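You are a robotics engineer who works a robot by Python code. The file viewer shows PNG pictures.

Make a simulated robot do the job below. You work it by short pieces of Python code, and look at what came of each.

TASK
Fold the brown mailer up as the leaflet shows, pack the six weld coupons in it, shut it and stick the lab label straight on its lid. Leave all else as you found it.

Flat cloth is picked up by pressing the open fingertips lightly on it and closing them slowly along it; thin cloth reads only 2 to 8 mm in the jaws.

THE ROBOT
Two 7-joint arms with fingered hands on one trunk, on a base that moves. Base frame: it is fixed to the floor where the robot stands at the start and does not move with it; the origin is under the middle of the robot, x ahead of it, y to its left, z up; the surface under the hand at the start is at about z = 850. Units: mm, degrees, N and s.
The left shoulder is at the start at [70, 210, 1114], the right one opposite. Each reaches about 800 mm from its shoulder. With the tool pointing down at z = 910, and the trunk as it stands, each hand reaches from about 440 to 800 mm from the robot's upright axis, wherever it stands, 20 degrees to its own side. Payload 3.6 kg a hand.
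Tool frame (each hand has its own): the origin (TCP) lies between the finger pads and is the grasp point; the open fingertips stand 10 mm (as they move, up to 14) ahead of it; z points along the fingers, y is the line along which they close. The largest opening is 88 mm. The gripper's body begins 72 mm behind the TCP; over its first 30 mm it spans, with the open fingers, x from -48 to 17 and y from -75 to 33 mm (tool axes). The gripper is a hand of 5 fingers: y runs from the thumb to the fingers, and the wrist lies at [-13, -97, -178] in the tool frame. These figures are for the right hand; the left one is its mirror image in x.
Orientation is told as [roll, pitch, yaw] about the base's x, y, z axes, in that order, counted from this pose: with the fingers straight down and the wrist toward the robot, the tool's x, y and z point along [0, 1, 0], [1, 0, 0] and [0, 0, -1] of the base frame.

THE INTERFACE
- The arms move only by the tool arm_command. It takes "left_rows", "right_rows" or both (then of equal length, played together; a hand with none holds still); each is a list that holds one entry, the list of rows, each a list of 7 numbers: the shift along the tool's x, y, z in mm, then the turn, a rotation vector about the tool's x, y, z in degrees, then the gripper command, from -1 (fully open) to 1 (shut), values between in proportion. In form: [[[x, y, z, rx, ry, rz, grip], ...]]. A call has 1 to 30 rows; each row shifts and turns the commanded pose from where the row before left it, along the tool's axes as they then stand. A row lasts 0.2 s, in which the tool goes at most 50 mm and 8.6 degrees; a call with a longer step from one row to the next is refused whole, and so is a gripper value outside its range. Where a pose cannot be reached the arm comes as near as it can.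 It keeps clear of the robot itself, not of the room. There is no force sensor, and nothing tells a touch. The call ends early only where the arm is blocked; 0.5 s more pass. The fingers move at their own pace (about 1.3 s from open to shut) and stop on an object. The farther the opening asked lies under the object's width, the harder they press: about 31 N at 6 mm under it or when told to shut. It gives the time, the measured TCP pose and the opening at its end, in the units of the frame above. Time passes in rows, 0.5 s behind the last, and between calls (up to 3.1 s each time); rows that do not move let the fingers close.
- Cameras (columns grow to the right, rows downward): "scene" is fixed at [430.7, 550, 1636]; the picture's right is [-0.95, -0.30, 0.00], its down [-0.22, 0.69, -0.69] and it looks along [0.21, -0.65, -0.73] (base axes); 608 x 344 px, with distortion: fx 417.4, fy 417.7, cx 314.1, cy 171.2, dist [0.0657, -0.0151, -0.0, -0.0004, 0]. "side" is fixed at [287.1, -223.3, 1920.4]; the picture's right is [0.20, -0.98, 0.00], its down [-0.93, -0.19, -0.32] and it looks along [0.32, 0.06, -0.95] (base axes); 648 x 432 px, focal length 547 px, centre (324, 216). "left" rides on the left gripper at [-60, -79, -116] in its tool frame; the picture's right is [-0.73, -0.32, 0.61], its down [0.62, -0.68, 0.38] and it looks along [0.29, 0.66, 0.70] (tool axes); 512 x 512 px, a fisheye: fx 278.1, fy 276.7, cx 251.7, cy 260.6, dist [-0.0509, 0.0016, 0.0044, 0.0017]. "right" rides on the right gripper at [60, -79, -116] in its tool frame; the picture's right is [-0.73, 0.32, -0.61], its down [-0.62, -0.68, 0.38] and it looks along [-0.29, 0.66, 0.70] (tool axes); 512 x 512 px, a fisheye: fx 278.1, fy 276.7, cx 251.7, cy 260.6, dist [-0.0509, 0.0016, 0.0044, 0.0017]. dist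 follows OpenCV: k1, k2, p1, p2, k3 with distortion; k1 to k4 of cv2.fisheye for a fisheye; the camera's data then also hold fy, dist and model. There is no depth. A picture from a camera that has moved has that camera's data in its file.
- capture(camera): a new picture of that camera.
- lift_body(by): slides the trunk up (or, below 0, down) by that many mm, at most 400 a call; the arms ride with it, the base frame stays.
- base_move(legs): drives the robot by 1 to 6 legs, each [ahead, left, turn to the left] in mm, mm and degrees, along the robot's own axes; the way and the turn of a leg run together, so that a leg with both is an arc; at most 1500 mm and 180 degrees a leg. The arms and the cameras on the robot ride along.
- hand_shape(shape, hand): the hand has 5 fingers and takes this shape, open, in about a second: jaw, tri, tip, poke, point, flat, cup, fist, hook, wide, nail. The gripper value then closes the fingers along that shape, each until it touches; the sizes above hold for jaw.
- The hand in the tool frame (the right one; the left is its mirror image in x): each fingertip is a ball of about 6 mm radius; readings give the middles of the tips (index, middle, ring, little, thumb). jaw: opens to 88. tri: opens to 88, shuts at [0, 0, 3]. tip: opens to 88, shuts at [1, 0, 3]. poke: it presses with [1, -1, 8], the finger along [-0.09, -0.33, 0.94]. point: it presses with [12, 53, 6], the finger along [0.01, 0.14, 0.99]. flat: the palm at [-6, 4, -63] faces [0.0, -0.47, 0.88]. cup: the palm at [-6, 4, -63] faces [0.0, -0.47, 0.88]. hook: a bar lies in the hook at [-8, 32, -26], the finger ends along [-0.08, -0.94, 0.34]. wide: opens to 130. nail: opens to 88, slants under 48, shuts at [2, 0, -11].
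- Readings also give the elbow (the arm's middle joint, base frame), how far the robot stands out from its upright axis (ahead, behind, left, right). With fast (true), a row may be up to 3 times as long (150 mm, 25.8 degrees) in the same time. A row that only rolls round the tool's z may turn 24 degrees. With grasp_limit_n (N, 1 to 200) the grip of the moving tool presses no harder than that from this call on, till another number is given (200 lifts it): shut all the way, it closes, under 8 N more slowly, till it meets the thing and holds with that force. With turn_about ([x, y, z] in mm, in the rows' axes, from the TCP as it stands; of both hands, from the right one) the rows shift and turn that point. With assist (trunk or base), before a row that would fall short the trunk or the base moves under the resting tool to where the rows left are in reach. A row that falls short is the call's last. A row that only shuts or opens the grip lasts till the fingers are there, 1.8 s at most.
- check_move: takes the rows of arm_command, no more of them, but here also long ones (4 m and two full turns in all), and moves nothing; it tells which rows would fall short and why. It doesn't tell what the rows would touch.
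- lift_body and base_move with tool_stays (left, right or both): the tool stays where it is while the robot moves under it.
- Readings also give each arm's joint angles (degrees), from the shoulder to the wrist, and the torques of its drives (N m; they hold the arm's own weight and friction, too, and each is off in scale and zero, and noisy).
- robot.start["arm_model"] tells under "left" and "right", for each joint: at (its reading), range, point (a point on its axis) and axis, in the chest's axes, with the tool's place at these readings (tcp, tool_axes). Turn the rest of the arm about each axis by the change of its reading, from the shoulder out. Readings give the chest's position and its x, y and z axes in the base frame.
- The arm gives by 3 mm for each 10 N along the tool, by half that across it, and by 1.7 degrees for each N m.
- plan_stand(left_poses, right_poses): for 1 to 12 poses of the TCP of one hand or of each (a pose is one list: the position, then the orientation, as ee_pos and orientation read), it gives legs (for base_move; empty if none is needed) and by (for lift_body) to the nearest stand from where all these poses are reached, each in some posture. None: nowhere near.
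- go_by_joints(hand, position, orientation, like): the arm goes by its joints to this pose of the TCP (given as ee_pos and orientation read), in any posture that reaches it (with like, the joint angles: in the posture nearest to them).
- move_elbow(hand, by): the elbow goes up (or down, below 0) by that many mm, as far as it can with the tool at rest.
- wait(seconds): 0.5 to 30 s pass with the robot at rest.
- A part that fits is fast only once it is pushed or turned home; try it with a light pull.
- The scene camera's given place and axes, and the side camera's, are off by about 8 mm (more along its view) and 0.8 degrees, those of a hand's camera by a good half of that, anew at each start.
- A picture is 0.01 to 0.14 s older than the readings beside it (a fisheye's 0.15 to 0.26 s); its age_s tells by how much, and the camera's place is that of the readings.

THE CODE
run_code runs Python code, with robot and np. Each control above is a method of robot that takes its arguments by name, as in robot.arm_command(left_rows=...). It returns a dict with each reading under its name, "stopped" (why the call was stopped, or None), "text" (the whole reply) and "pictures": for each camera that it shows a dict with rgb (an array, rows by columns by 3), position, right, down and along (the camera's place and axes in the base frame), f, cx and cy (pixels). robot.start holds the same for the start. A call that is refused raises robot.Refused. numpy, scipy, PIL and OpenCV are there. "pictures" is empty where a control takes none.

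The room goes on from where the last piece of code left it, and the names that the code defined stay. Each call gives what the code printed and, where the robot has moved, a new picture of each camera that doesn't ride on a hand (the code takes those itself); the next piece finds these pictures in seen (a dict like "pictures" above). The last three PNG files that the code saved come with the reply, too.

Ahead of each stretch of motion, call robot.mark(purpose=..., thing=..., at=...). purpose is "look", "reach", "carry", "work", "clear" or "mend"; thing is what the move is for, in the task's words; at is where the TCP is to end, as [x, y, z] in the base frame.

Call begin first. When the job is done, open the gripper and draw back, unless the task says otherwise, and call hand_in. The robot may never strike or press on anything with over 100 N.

Request:
begin()

```text
The code runs in /workdir/runs/start0.
t: 0.0
left_ee_pos: [468.0, 132.8, 1062.9]
left_orientation: [0.1, 0.1, 0.0]
left_opening: 87.6
left_shape: jaw
left_fingertips: [[-4.4, 49.7, 2.6], [8.5, 49.7, 3.2], [22.2, 49.1, 0.1], [36.9, 48.1, -16.5], [0.7, -49.5, 0.4]]
left_joint angles: [121.9, 48.1, -99.7, 124.6, 79.4, -80.9, 77.7]
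left_joint torques: [10.6, -2.08, 5.17, -1.48, -0.5, 0.16, 0.08]
left_elbow: [265.7, 419.9, 1230.6]
right_ee_pos: [492.7, -320.3, 1075.7]
right_orientation: [0.1, 0.0, 0.0]
right_opening: 87.6
right_shape: jaw
right_fingertips: [[4.5, 49.1, 1.4], [-8.6, 49.9, 4.1], [-23.1, 50.2, -0.2], [-35.9, 47.4, -16.2], [-0.1, -50.0, 2.0]]
right_joint angles: [-11.1, 123.8, 18.8, 114.4, 98.9, -50.7, 41.0]
right_joint torques: [7.77, 7.59, 6.5, -3.37, -0.15, 0.23, -0.12]
right_elbow: [131.7, -461.0, 1282.0]
trunk travel left (down, up): [-650.0, 290.0]
robot x, y, heading: [1.0, -2.3, -0.1]
stands out: [557.0, 267.0, 485.0, 539.0]
chest position: [2.2, 0.1, 1114.1]
chest axes: [[1.0, 0.0, -0.0023], [0.0, 1.0, 0.0005], [0.0023, -0.0005, 1.0]]
at 0 s; pictures: scene, side
```

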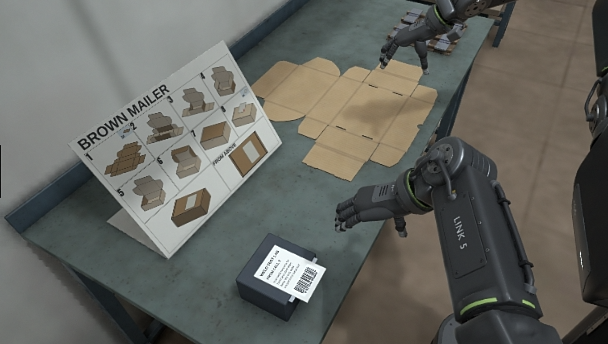

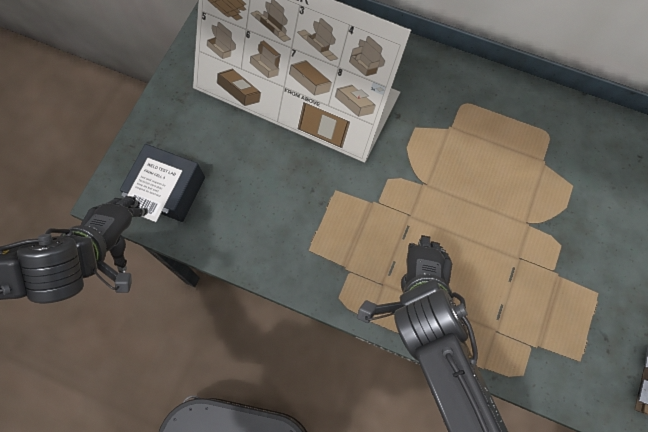

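```python
import numpy as np, cv2
from PIL import Image
print(robot.start.keys())
print({k:v for k,v in robot.start.items() if k not in('pictures','text')})
def save(p,name,s=2,box=None):
    im=Image.fromarray(p['rgb'] if isinstance(p,dict) else p)
    if box: im=im.crop(box)
    im=im.resize((int(im.width*s),int(im.height*s)),Image.LANCZOS); im.save(name)
P={}
for c in ['scene','side','left','right']:
    r=robot.capture(camera=c); P[c]=r['pictures'][c]
    print(c,{k:v for k,v in P[c].items() if k!='rgb'})
save(P['scene'],'a.png',5,(60,30,290,270))
save(P['left'],'l.png',2); save(P['right'],'r.png',2)
```

```text
dict_keys(['stopped', 'text', 't', 'left_ee_pos', 'left_orientation', 'left_opening', 'left_shape', 'left_fingertips', 'left_joint angles', 'left_joint torques', 'left_elbow', 'right_ee_pos', 'right_orientation', 'right_opening', 'right_shape', 'right_fingertips', 'right_joint angles', 'right_joint torques', 'right_elbow', 'trunk travel left (down, up)', 'robot x, y, heading', 'stands out', 'chest position', 'chest axes', 'pictures', 'arm_model'])
{'stopped': None, 't': 0.0, 'left_ee_pos': [468.0, 132.8, 1062.9], 'left_orientation': [0.1, 0.1, 0.0], 'left_opening': 87.6, 'left_shape': 'jaw', 'left_fingertips': [[-4.4, 49.7, 2.6], [8.5, 49.7, 3.2], [22.2, 49.1, 0.1], [36.9, 48.1, -16.5], [0.7, -49.5, 0.4]], 'left_joint angles': [121.9, 48.1, -99.7, 124.6, 79.4, -80.9, 77.7], 'left_joint torques': [10.6, -2.08, 5.17, -1.48, -0.5, 0.16, 0.08], 'left_elbow': [265.7, 419.9, 1230.6], 'right_ee_pos': [492.7, -320.3, 1075.7], 'right_orientation': [0.1, 0.0, 0.0], 'right_opening': 87.6, 'right_shape': 'jaw', 'right_fingertips': [[4.5, 49.1, 1.4], [-8.6, 49.9, 4.1], [-23.1, 50.2, -0.2], [-35.9, 47.4, -16.2], [-0.1, -50.0, 2.0]], 'right_joint angles': [-11.1, 123.8, 18.8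, 114.4, 98.9, -50.7, 41.0], 'right_joint torques': [7.77, 7.59, 6.5, -3.37, -0.15, 0.23, -0.12], 'right_elbow': [131.7, -461.0, 1282.0], 'trunk travel left (down, up)': [-650.0, 290.0], 'robot x, y, heading': [1.0, -2.3, -0.1], 'stands out': [557.0, 267.0, 485.0, 539.0], 'chest position': [2.2, 0.1, 1114.1], 'chest axes': [[1.0, 0.0, -0.0023], [0.0, 1.0, 0.0005], [0.0023, -0.0005, 1.0]], 'arm_model': {'left': {'at': [121.88, 48.07, -99.68, 124.59, 79.35, -80.9, 77.66], 'range': [[-66.0, 170.0], [-23.0, 147.0], [-147.0, 147.0], [2.0, 144.0], [-164.0, 164.0], [-81.0, 81.0], [-172.0, 172.0]], 'point': [[67.5, 142.9, 0.2], [67.5, 210.8, 0.2], [119.6, 279.3, 32.8], [262.0, 419.9, 115.9], [311.9, 337.0, 128.7], [364.1, 146.0, 129.1], [397.3, 145.9, 85.3]], 'axis': [[0.0, -1.0, 0.0005], [-0.5301, 0.0004, 0.8479], [-0.5666, -0.7441, -0.3538], [0.4165, 0.1119, -0.9022], [-0.2636, 0.9646, -0.0021], [-0.7781, -0.214, -0.5906], [-0.6046, 0.0004, 0.7965]], 'slides': [False, False, False, False, False, False, False], 'tcp': [461.6, 133.3, -48.4], 'tool_axes': [[0.0, 1.0, -0.0005], [1.0, 0.0, 0.0035], [0.0035, -0.0005, -1.0]]}, 'right': {'at': [-11.1, 123.81, 18.84, 114.44, 98.91, -50.72, 40.96], 'range': [[-66.0, 170.0], [-23.0, 147.0], [-147.0, 147.0], [2.0, 144.0], [-164.0, 164.0], [-81.0, 81.0], [-172.0, 172.0]], 'point': [[67.5, -141.8, 0.4], [67.5, -209.8, 0.4], [77.2, -286.2, 50.7], [128.5, -459.4, 170.5], [222.2, -431.9, 172.0], [390.2, -331.5, 142.2], [423.5, -331.5, 98.4]], 'axis': [[0.0, -1.0, 0.0005], [-0.9817, 0.0001, 0.1904], [0.1059, -0.8307, 0.5466], [-0.1673, 0.527, 0.8332], [0.8485, 0.5073, -0.1505], [0.5218, -0.7552, 0.3966], [0.605, -0.0001, -0.7962]], 'slides': [False, False, False, False, False, False, False], 'tcp': [487.8, -318.9, -35.3], 'tool_axes': [[0.0001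, 1.0, -0.0001], [1.0, -0.0001, 0.004], [0.004, -0.0001, -1.0]]}}}
scene {'position': array([ 430.7,  550. , 1636. ]), 'right': array([-0.9542, -0.299 ,  0.    ]), 'down': array([-0.2175,  0.694 , -0.6863]), 'along': array([ 0.2052, -0.6549, -0.7273]), 'f': 417.4, 'cx': 314.1, 'cy': 171.2, 'fy': 417.7, 'dist': array([ 0.0657, -0.0151, -0.    , -0.0004,  0.    ]), 'model': 'radial', 'age_s': 0.085}
side {'position': array([ 287.1, -223.3, 1920.4]), 'right': array([ 0.1987, -0.9801,  0.    ]), 'down': array([-0.9275, -0.188 , -0.323 ]), 'along': array([ 0.3165,  0.0642, -0.9464]), 'f': 546.6, 'cx': 324.0, 'cy': 216.0, 'age_s': 0.055}
left {'position': array([ 387.6,   72. , 1181. ]), 'right': array([-0.3227, -0.726 , -0.6072]), 'down': array([-0.6814,  0.6235, -0.3834]), 'along': array([ 0.657 ,  0.29  , -0.6959]), 'f': 278.1, 'cx': 251.7, 'cy': 260.6, 'fy': 276.7, 'dist': array([-0.0509,  0.0016,  0.0044,  0.0017]), 'model': 'fisheye', 'age_s': 0.206}
right {'position': array([ 414.5, -259.6, 1192.9]), 'right': array([ 0.3236, -0.7261,  0.6066]), 'down': array([-0.6812, -0.6238, -0.3832]), 'along': array([ 0.6567, -0.2892, -0.6966]), 'f': 278.1, 'cx': 251.7, 'cy': 260.6, 'fy': 276.7, 'dist': array([-0.0509,  0.0016,  0.0044,  0.0017]), 'model': 'fisheye', 'age_s': 0.184}
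at 0 s; pictures: a.png, l.png, r.png
```

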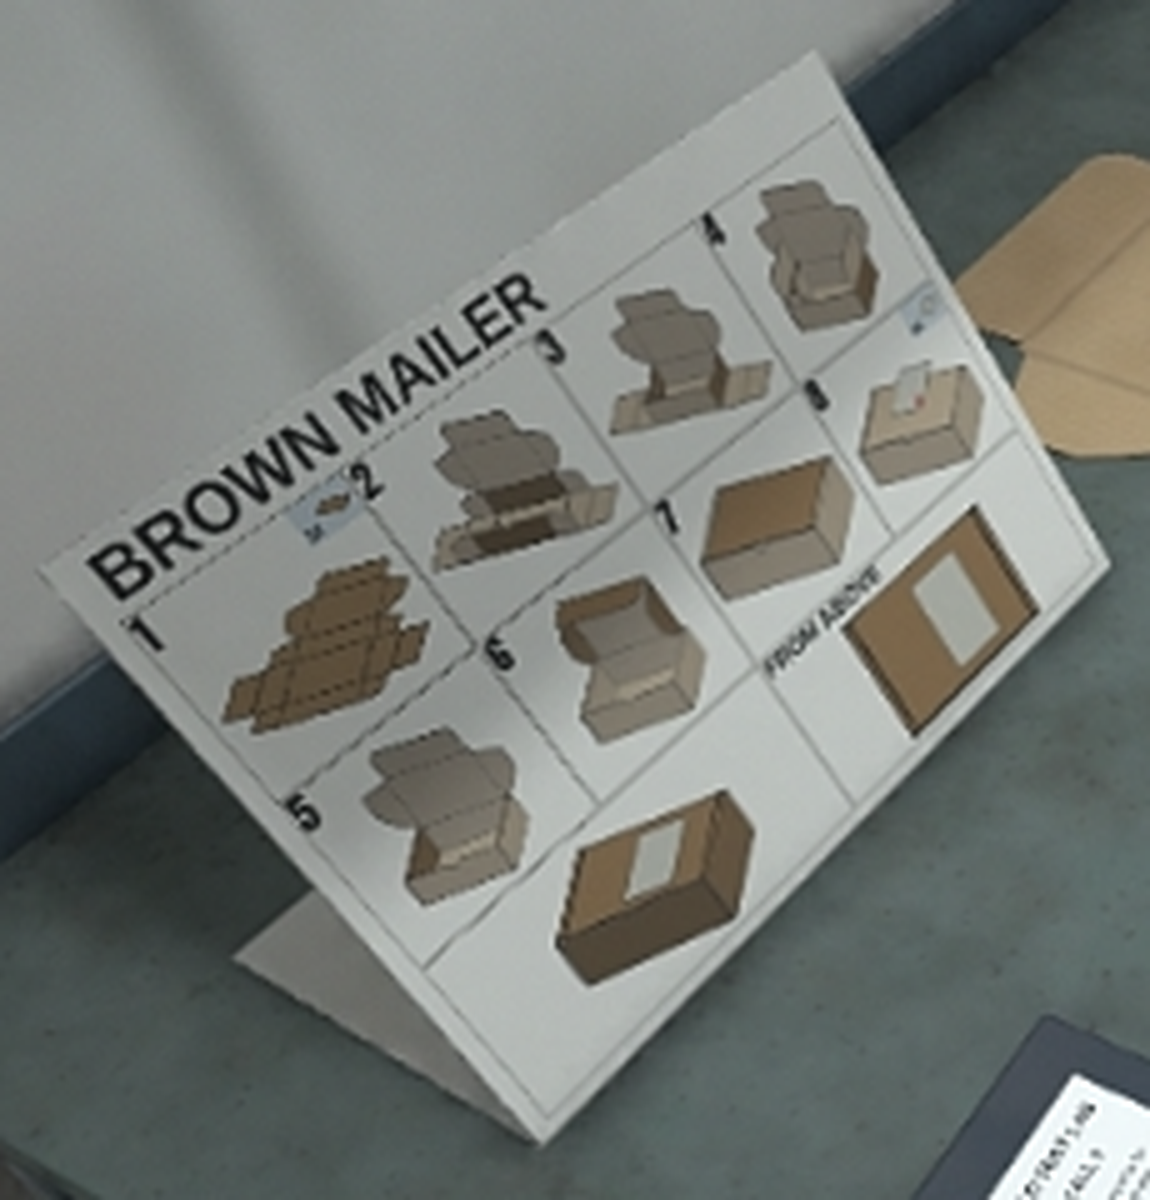

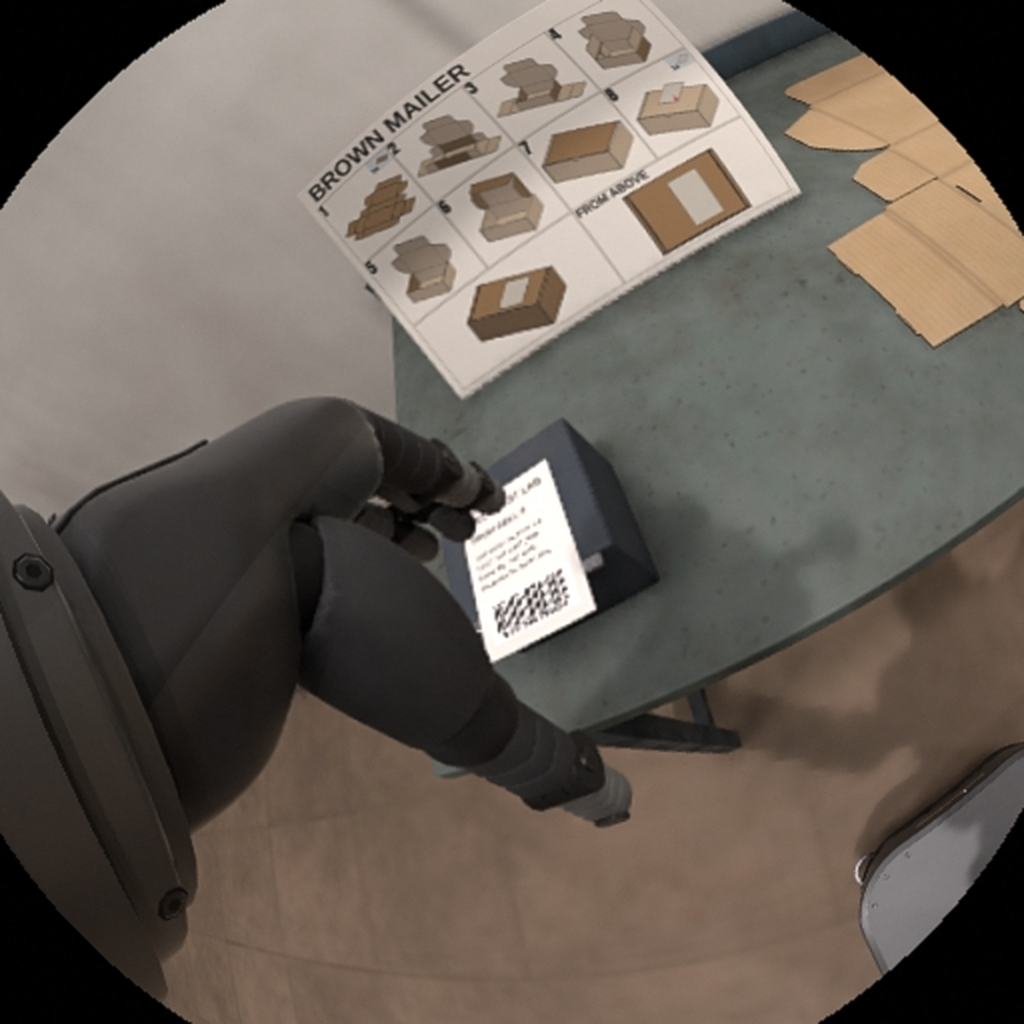

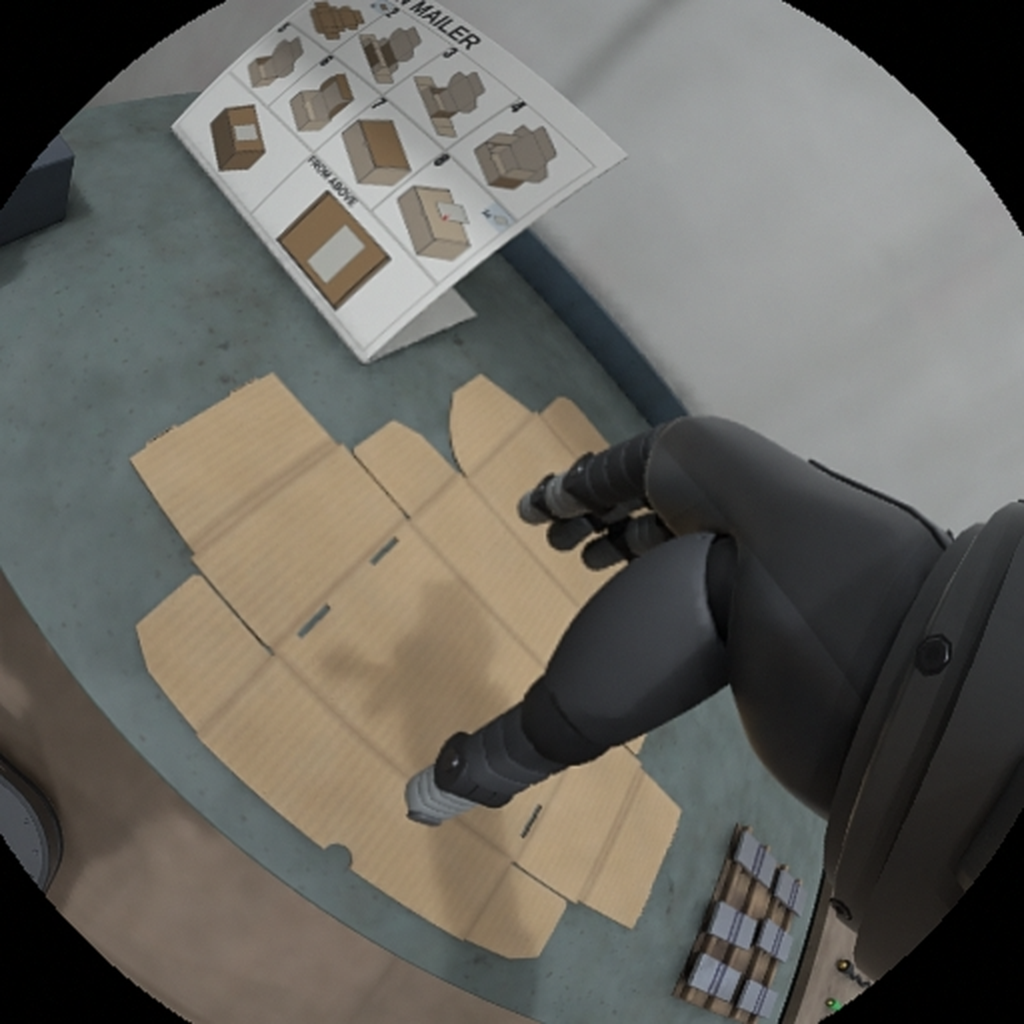

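```python
def proj(p,X):
    X=np.atleast_2d(np.asarray(X,float))
    d=X-p['position']; x=d@p['right']; y=d@p['down']; z=d@p['along']
    m=p.get('model'); f=p['f']; fy=p.get('fy',f)
    if m=='fisheye':
        r=np.hypot(x,y); th=np.arctan2(r,z); k=p['dist']
        td=th*(1+k[0]*th**2+k[1]*th**4+k[2]*th**6+k[3]*th**8)
        s=td/np.maximum(r,1e-9); a,b=x*s,y*s
    else:
        a,b=x/z,y/z
        if m=='radial':
            k1,k2,p1,p2,k3=p['dist']; r2=a*a+b*b; g=1+k1*r2+k2*r2**2+k3*r2**3
            a,b=a*g+2*p1*a*b+p2*(r2+2*a*a), b*g+p1*(r2+2*b*b)+2*p2*a*b
    return np.stack([f*a+p['cx'],fy*b+p['cy']],-1)
def ray(p,uv):
    u,v=uv; m=p.get('model'); f=p['f']; fy=p.get('fy',f)
    a=(u-p['cx'])/f; b=(v-p['cy'])/fy
    if m=='fisheye':
        td=np.hypot(a,b); th=td; k=p['dist']
        for i in range(30): th=td/(1+k[0]*th**2+k[1]*th**4+k[2]*th**6+k[3]*th**8)
        d=np.array([a/td*np.sin(th),b/td*np.sin(th),np.cos(th)])
    else:
        if m=='radial':
            q=cv2.undistortPoints(np.array([[[u,v]]],float),np.array([[f,0,p['cx']],[0,fy,p['cy']],[0,0,1]]),p['dist'])[0,0]; a,b=q
        d=np.array([a,b,1.])
    d=d[0]*p['right']+d[1]*p['down']+d[2]*p['along']
    return d/np.linalg.norm(d)
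def onz(p,uv,z=850):
    d=ray(p,uv); return p['position']+d*(z-p['position'][2])/d[2]
def tri(*obs):
    A=np.zeros((3,3)); b=np.zeros(3)
    for p,uv in obs:
        d=ray(p,uv); M=np.eye(3)-np.outer(d,d); A+=M; b+=M@p['position']
    X=np.linalg.solve(A,b)
    res=[round(float(np.linalg.norm(np.cross(X-p['position'],ray(p,uv)))),1) for p,uv in obs]
    return X.round(1),res
def plane(p,O,U,V,w,h,s=2):
    uu,vv=np.meshgrid(np.arange(int(w*s))/s,np.arange(int(h*s))/s)
    X=np.asarray(O,float)+uu.reshape(-1,1)*np.asarray(U,float)+vv.reshape(-1,1)*np.asarray(V,float)
    q=proj(p,X).reshape(uu.shape+(2,)).astype(np.float32)
    return cv2.remap(p['rgb'],q[...,0],q[...,1],cv2.INTER_CUBIC)
# leaflet corners
TL=tri((P['scene'],(60+38/5,30+567/5)),(P['left'],(298/2,196/2)))
BL=tri((P['scene'],(60+540/5,30+1148/5)),(P['left'],(463/2,398/2)),(P['right'],(172/2,128/2)),(P['side'],(194,89)))
BR=tri((P['scene'],(60+1112/5,30+567/5)),(P['left'],(802/2,195/2)),(P['right'],(365/2,362/2)),(P['side'],(365,162)))
TR=tri((P['scene'],(60+813/5,30+50/5)),(P['right'],(628/2,155/2)),(P['side'],(411,29)))
print(TL,BL,BR,TR)
U=BR[0]-BL[0]; w=np.linalg.norm(U); U/=w; V=BR[0]-TR[0]; h=np.linalg.norm(V); V/=h
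for c in ['left','right','side']:
    Image.fromarray(plane(P[c],BL[0]-V*h,U,V,w,h,4)).save(c+'_lf.png')
```

```text
(array([1015.6,  151.4, 1116.4]), [2.2, 2.2]) (array([874.5, 188.4, 852.5]), [4.7, 1.3, 5.1, 7.6]) (array([ 767.1, -216.4,  860.7]), [6.2, 4.9, 2.4, 10.0]) (array([ 915.7, -252.4, 1119.2]), [6.7, 7.2, 7.7])
at 0 s; pictures: left_lf.png, right_lf.png, side_lf.png
```

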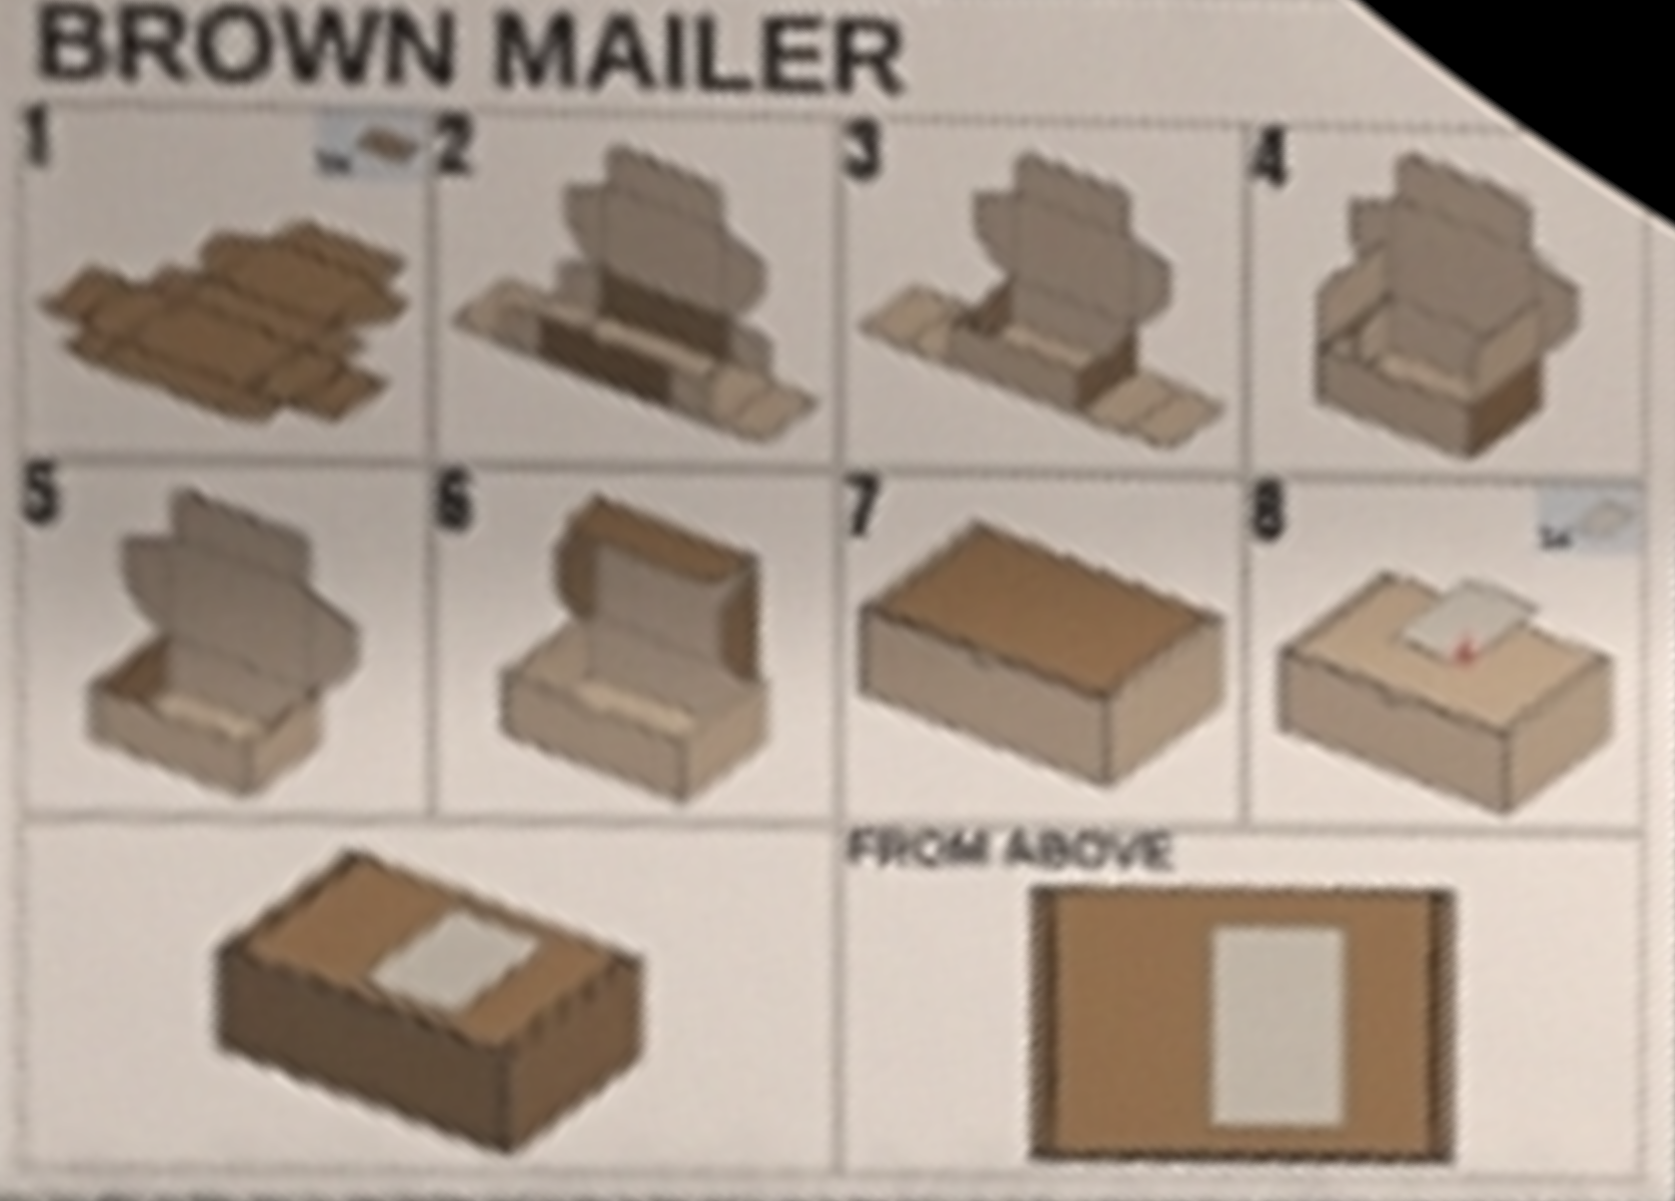

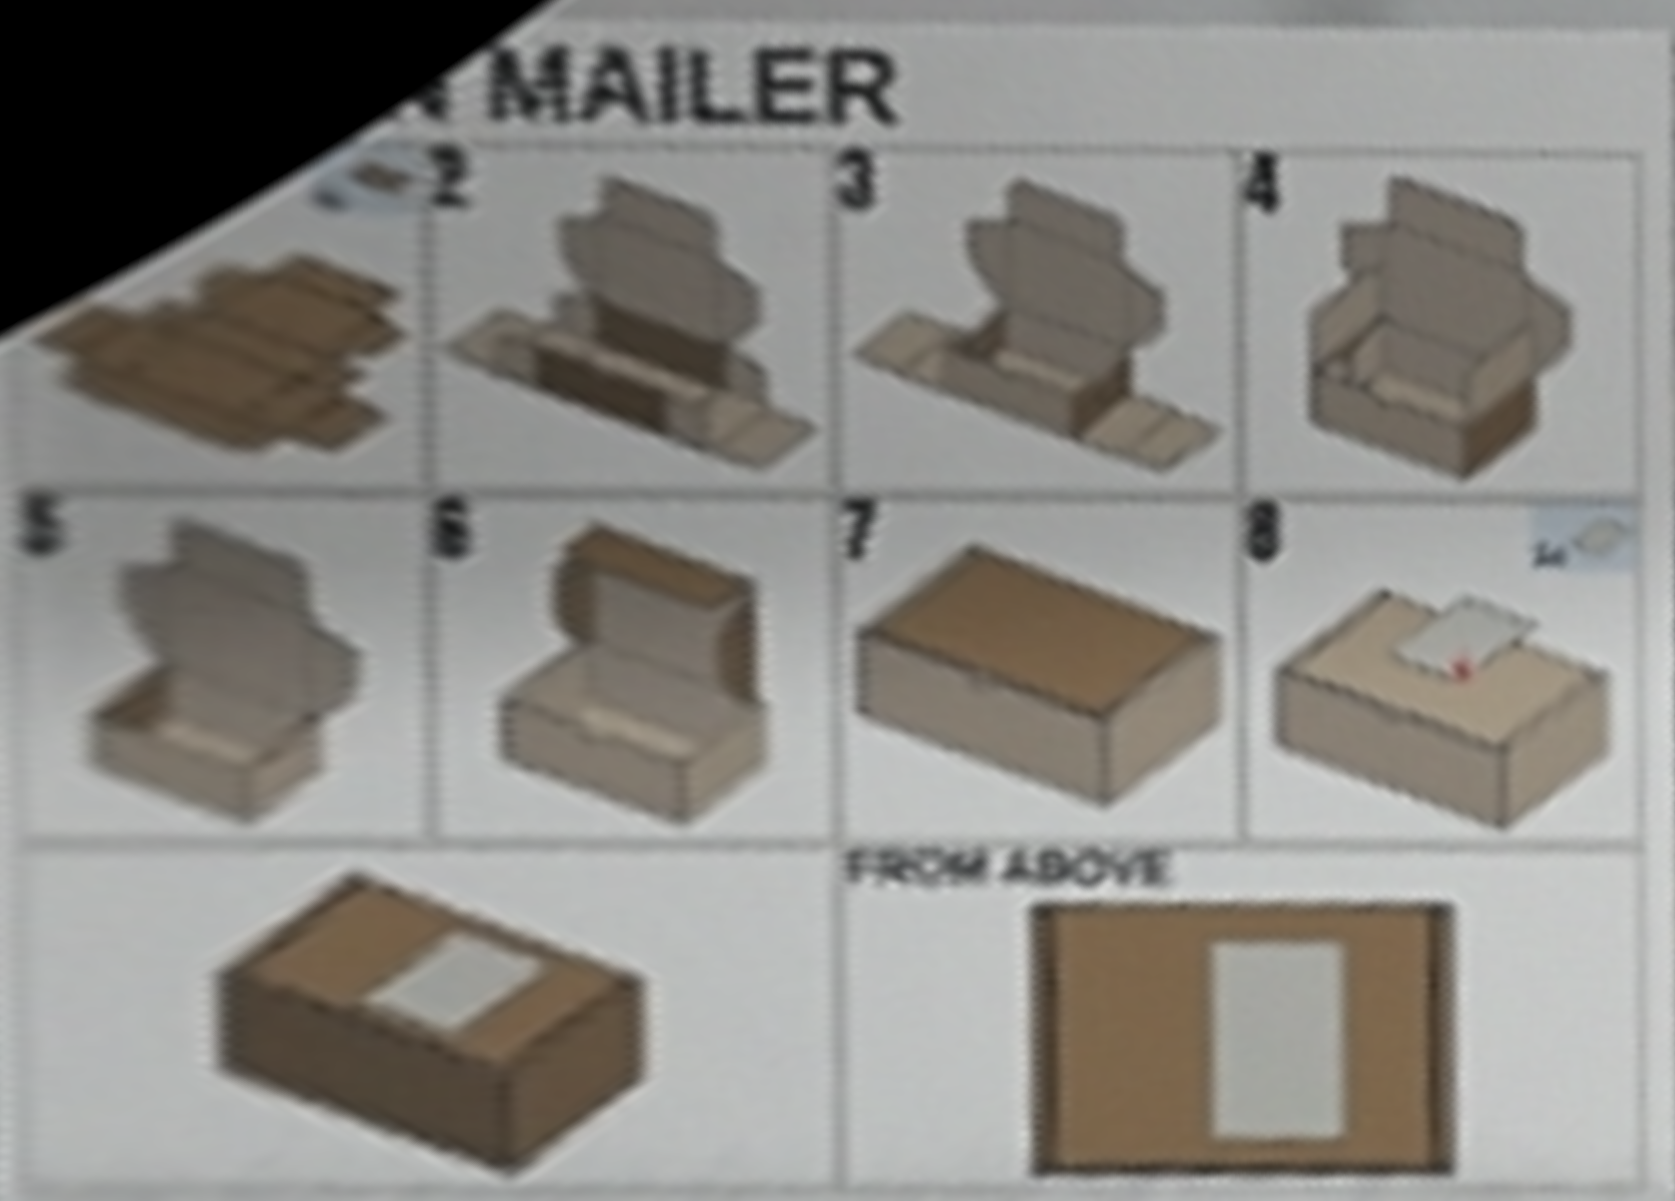

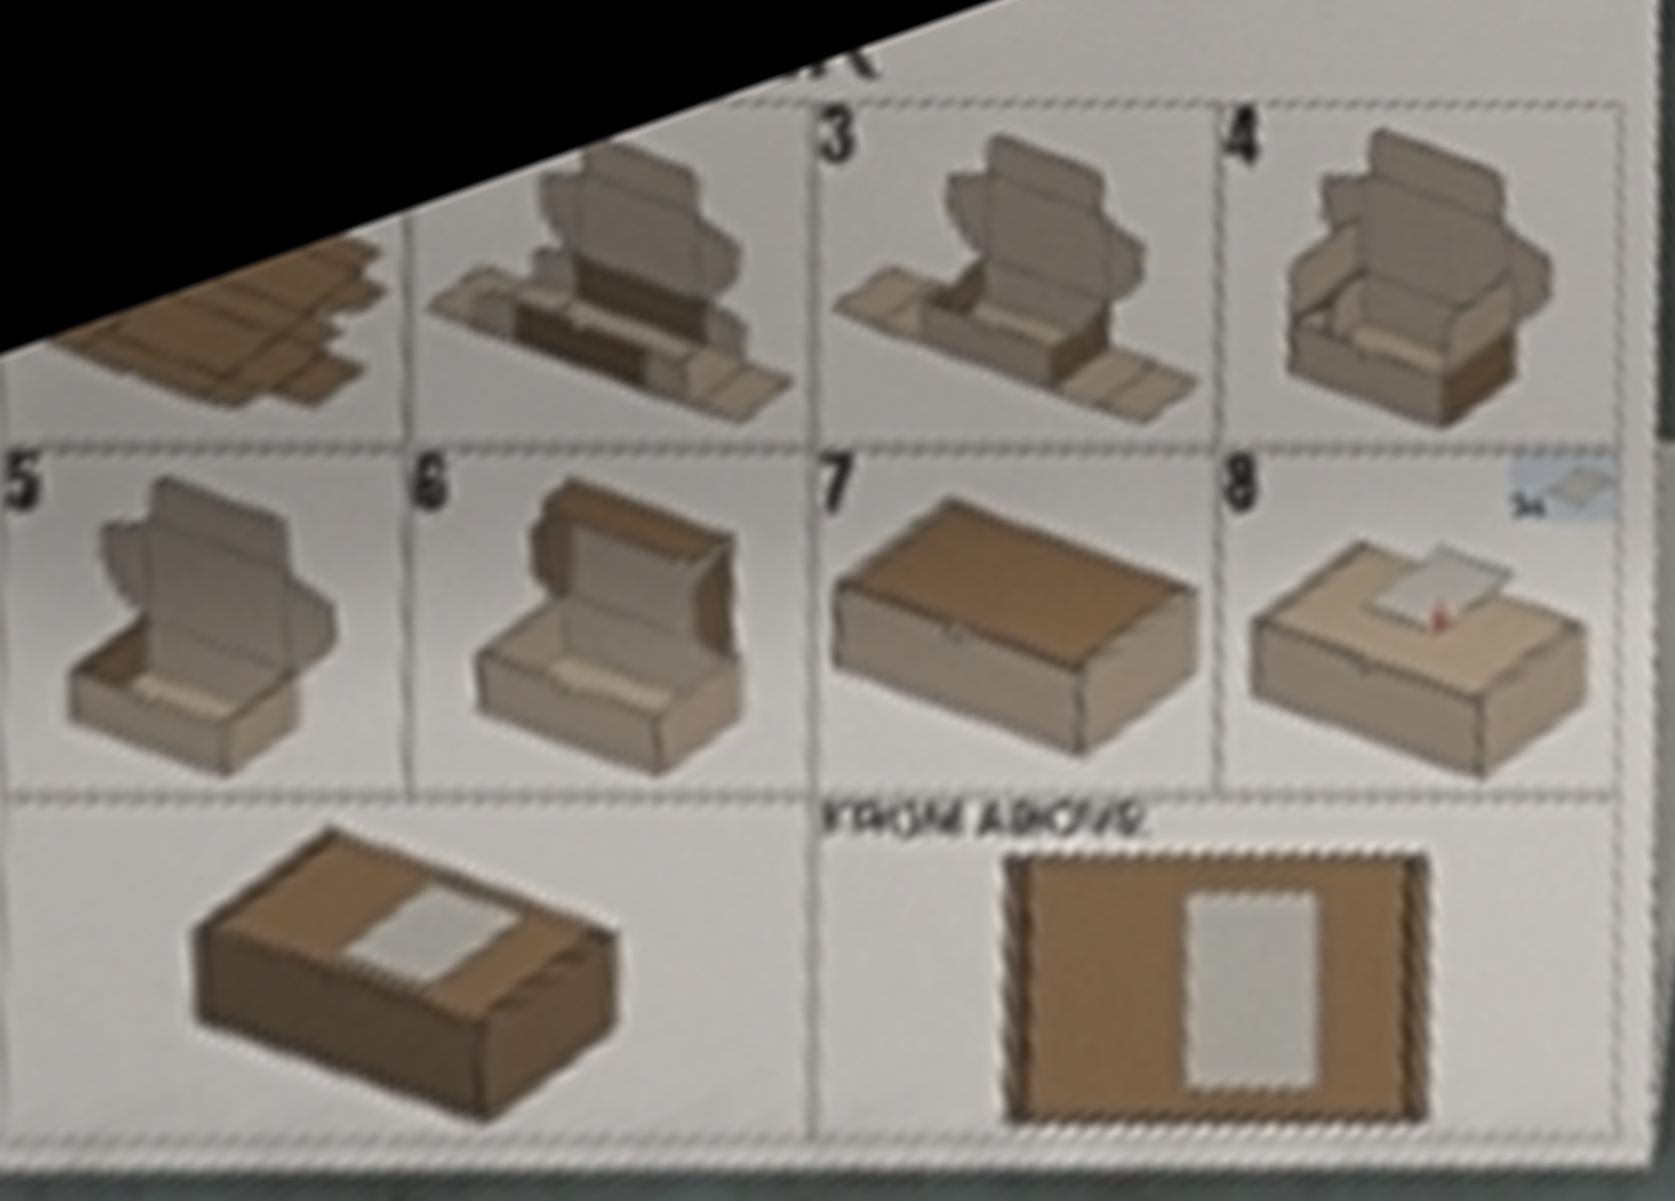

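```python
def top(p,x0,x1,y0,y1,z=852,s=2,grid=50):
    im=plane(p,[x1,y1,z],[0,-1,0],[-1,0,0],y1-y0,x1-x0,s).copy()
    if grid:
        for x in range(int(np.ceil(x0/grid))*grid,int(x1)+1,grid):
            r=int((x1-x)*s); cv2.line(im,(0,r),(12,r),(255,255,0),1); cv2.putText(im,str(x),(14,r+4),0,0.45,(255,255,0),1)
            for y in range(int(np.ceil(y0/grid))*grid,int(y1)+1,grid):
                cv2.drawMarker(im,(int((y1-y)*s),r),(255,0,0),cv2.MARKER_CROSS,5,1)
        for y in range(int(np.ceil(y0/grid))*grid,int(y1)+1,grid):
            c=int((y1-y)*s); cv2.putText(im,str(y),(c-15,14),0,0.45,(255,255,0),1)
    return im
for c in ['side','right','scene']:
    Image.fromarray(top(P[c],250,1000,-1000,-50,s=1.6)).save(c+'_t.png')
```

```text
at 0 s; pictures: side_t.png, right_t.png, scene_t.png
```

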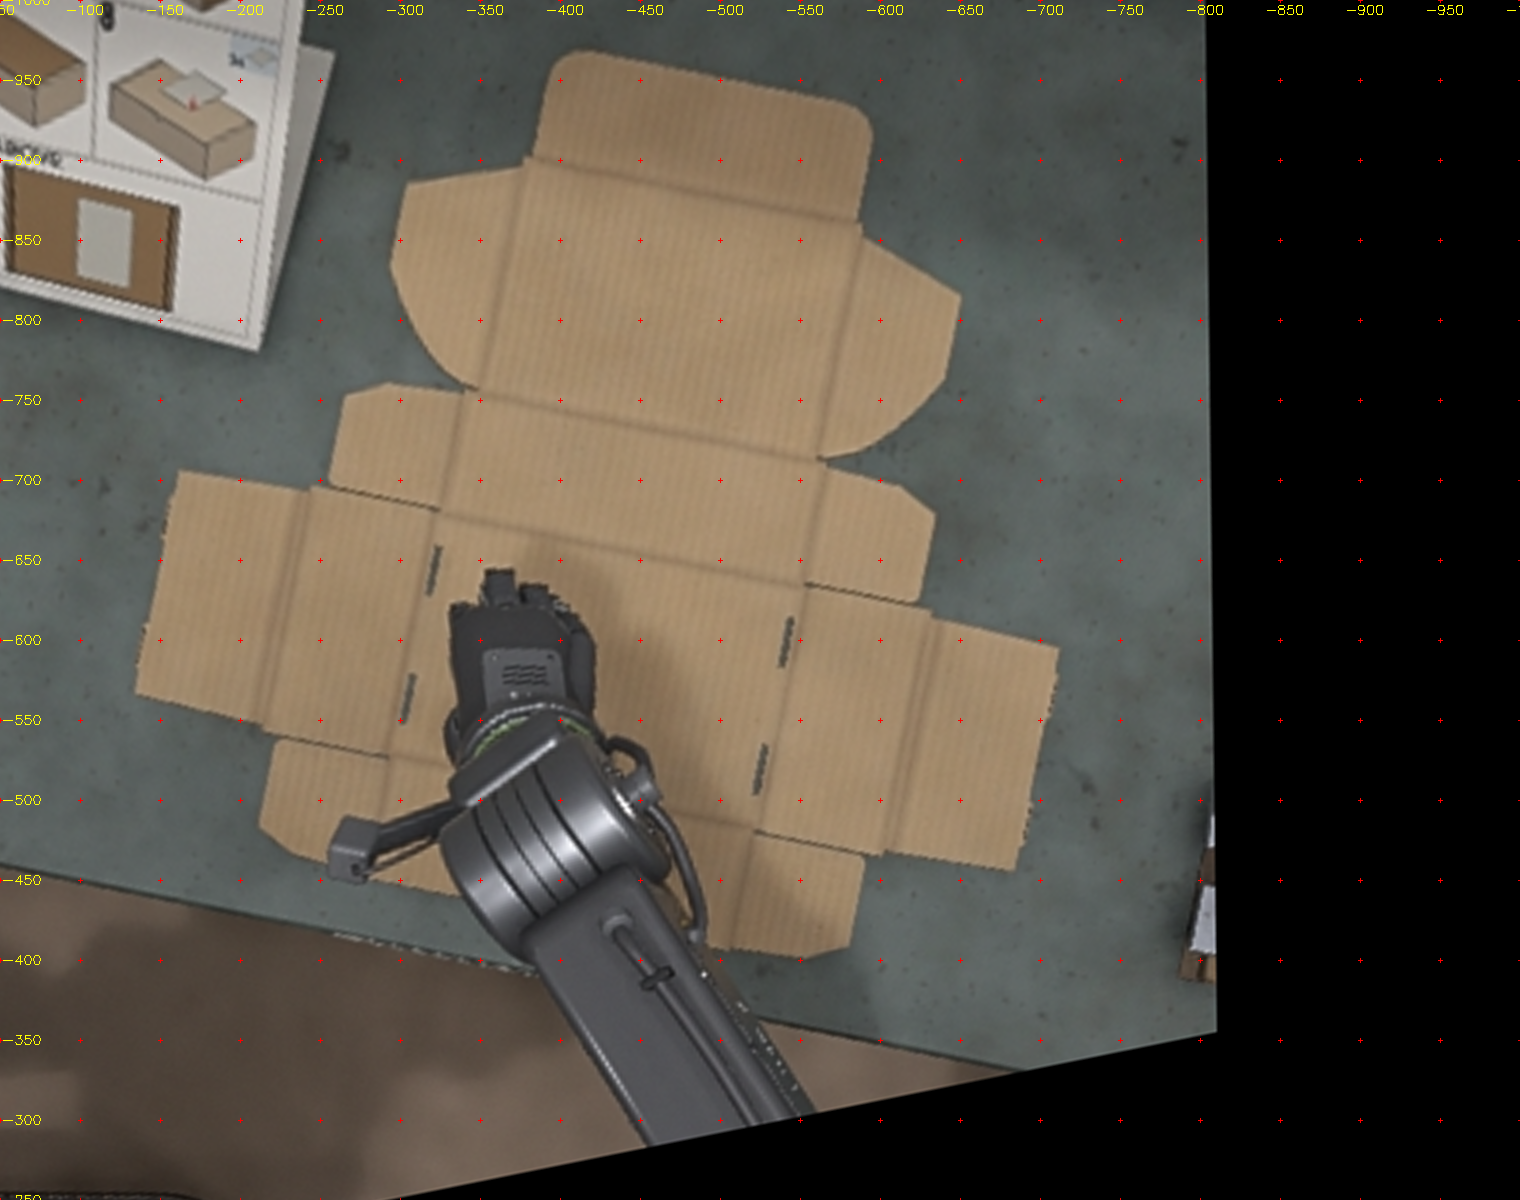

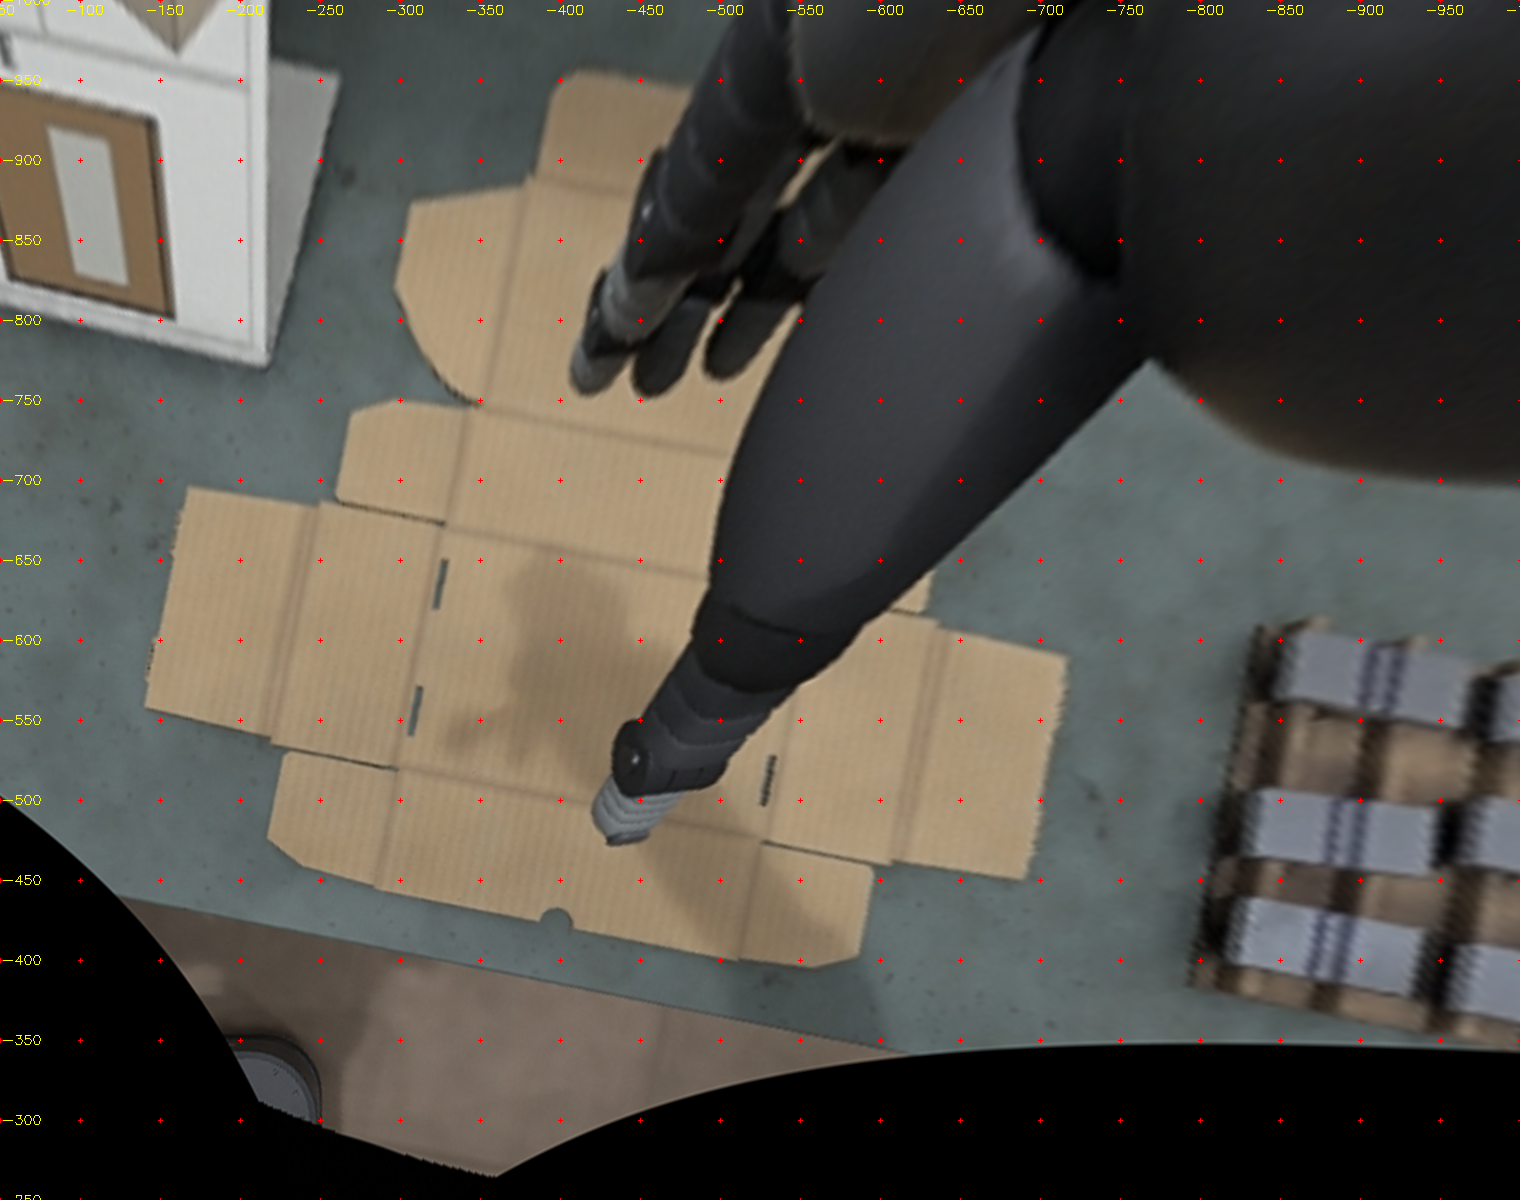

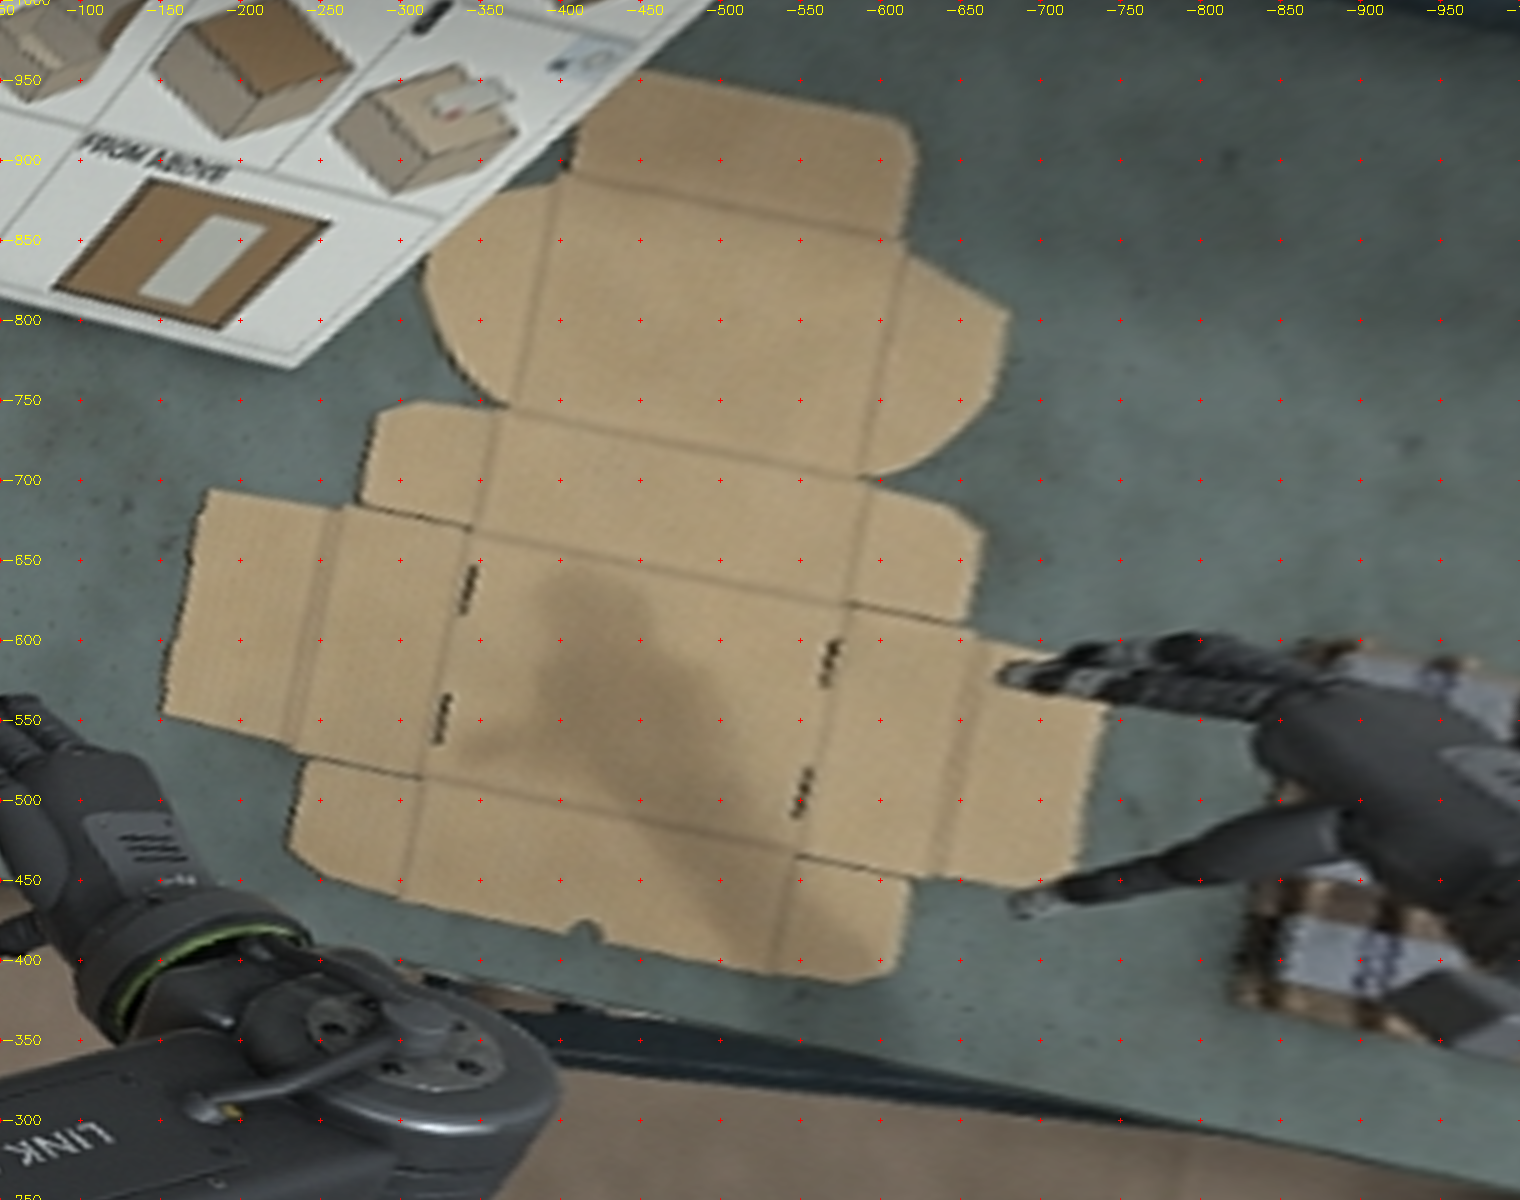

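```python
def Rz(a):
    a=np.radians(a); return np.array([[np.cos(a),-np.sin(a),0],[np.sin(a),np.cos(a),0],[0,0,1]])
def topb(p,C,yaw,u0,u1,v0,v1,z=853,s=2,grid=50):
    R=Rz(yaw); O=np.array([C[0],C[1],z])+R@[u1,v1,0]
    im=plane(p,O,-R[:,1],-R[:,0],v1-v0,u1-u0,s).copy()
    if grid:
        for x in range(int(np.ceil(u0/grid))*grid,int(u1)+1,grid):
            r=int((u1-x)*s); cv2.putText(im,str(x),(2,r+4),0,0.45,(255,255,0),1)
            for y in range(int(np.ceil(v0/grid))*grid,int(v1)+1,grid):
                cv2.drawMarker(im,(int((v1-y)*s),r),(255,0,0),cv2.MARKER_CROSS,5,1)
        for y in range(int(np.ceil(v0/grid))*grid,int(v1)+1,grid):
            c=int((v1-y)*s); cv2.putText(im,str(y),(c-15,14),0,0.45,(255,255,0),1)
    return im
Image.fromarray(topb(P['side'],(580,-423),-11,-200,400,-320,320,s=2.5)).save('a.png')
Image.fromarray(topb(P['right'],(572,-428),-11,-200,400,-320,320,s=2.5)).save('b.png')
a=Image.fromarray(P['right']['rgb']).crop((325,395,425,512)).resize((800,936),Image.LANCZOS)
b=Image.fromarray(P['scene']['rgb']).crop((230,225,330,342)).resize((800,936),Image.LANCZOS)
im=Image.new('RGB',(1600,936)); im.paste(a,(0,0)); im.paste(b,(800,0)); im.save('c.png')
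```

```text
at 0 s; pictures: a.png, b.png, c.png
```

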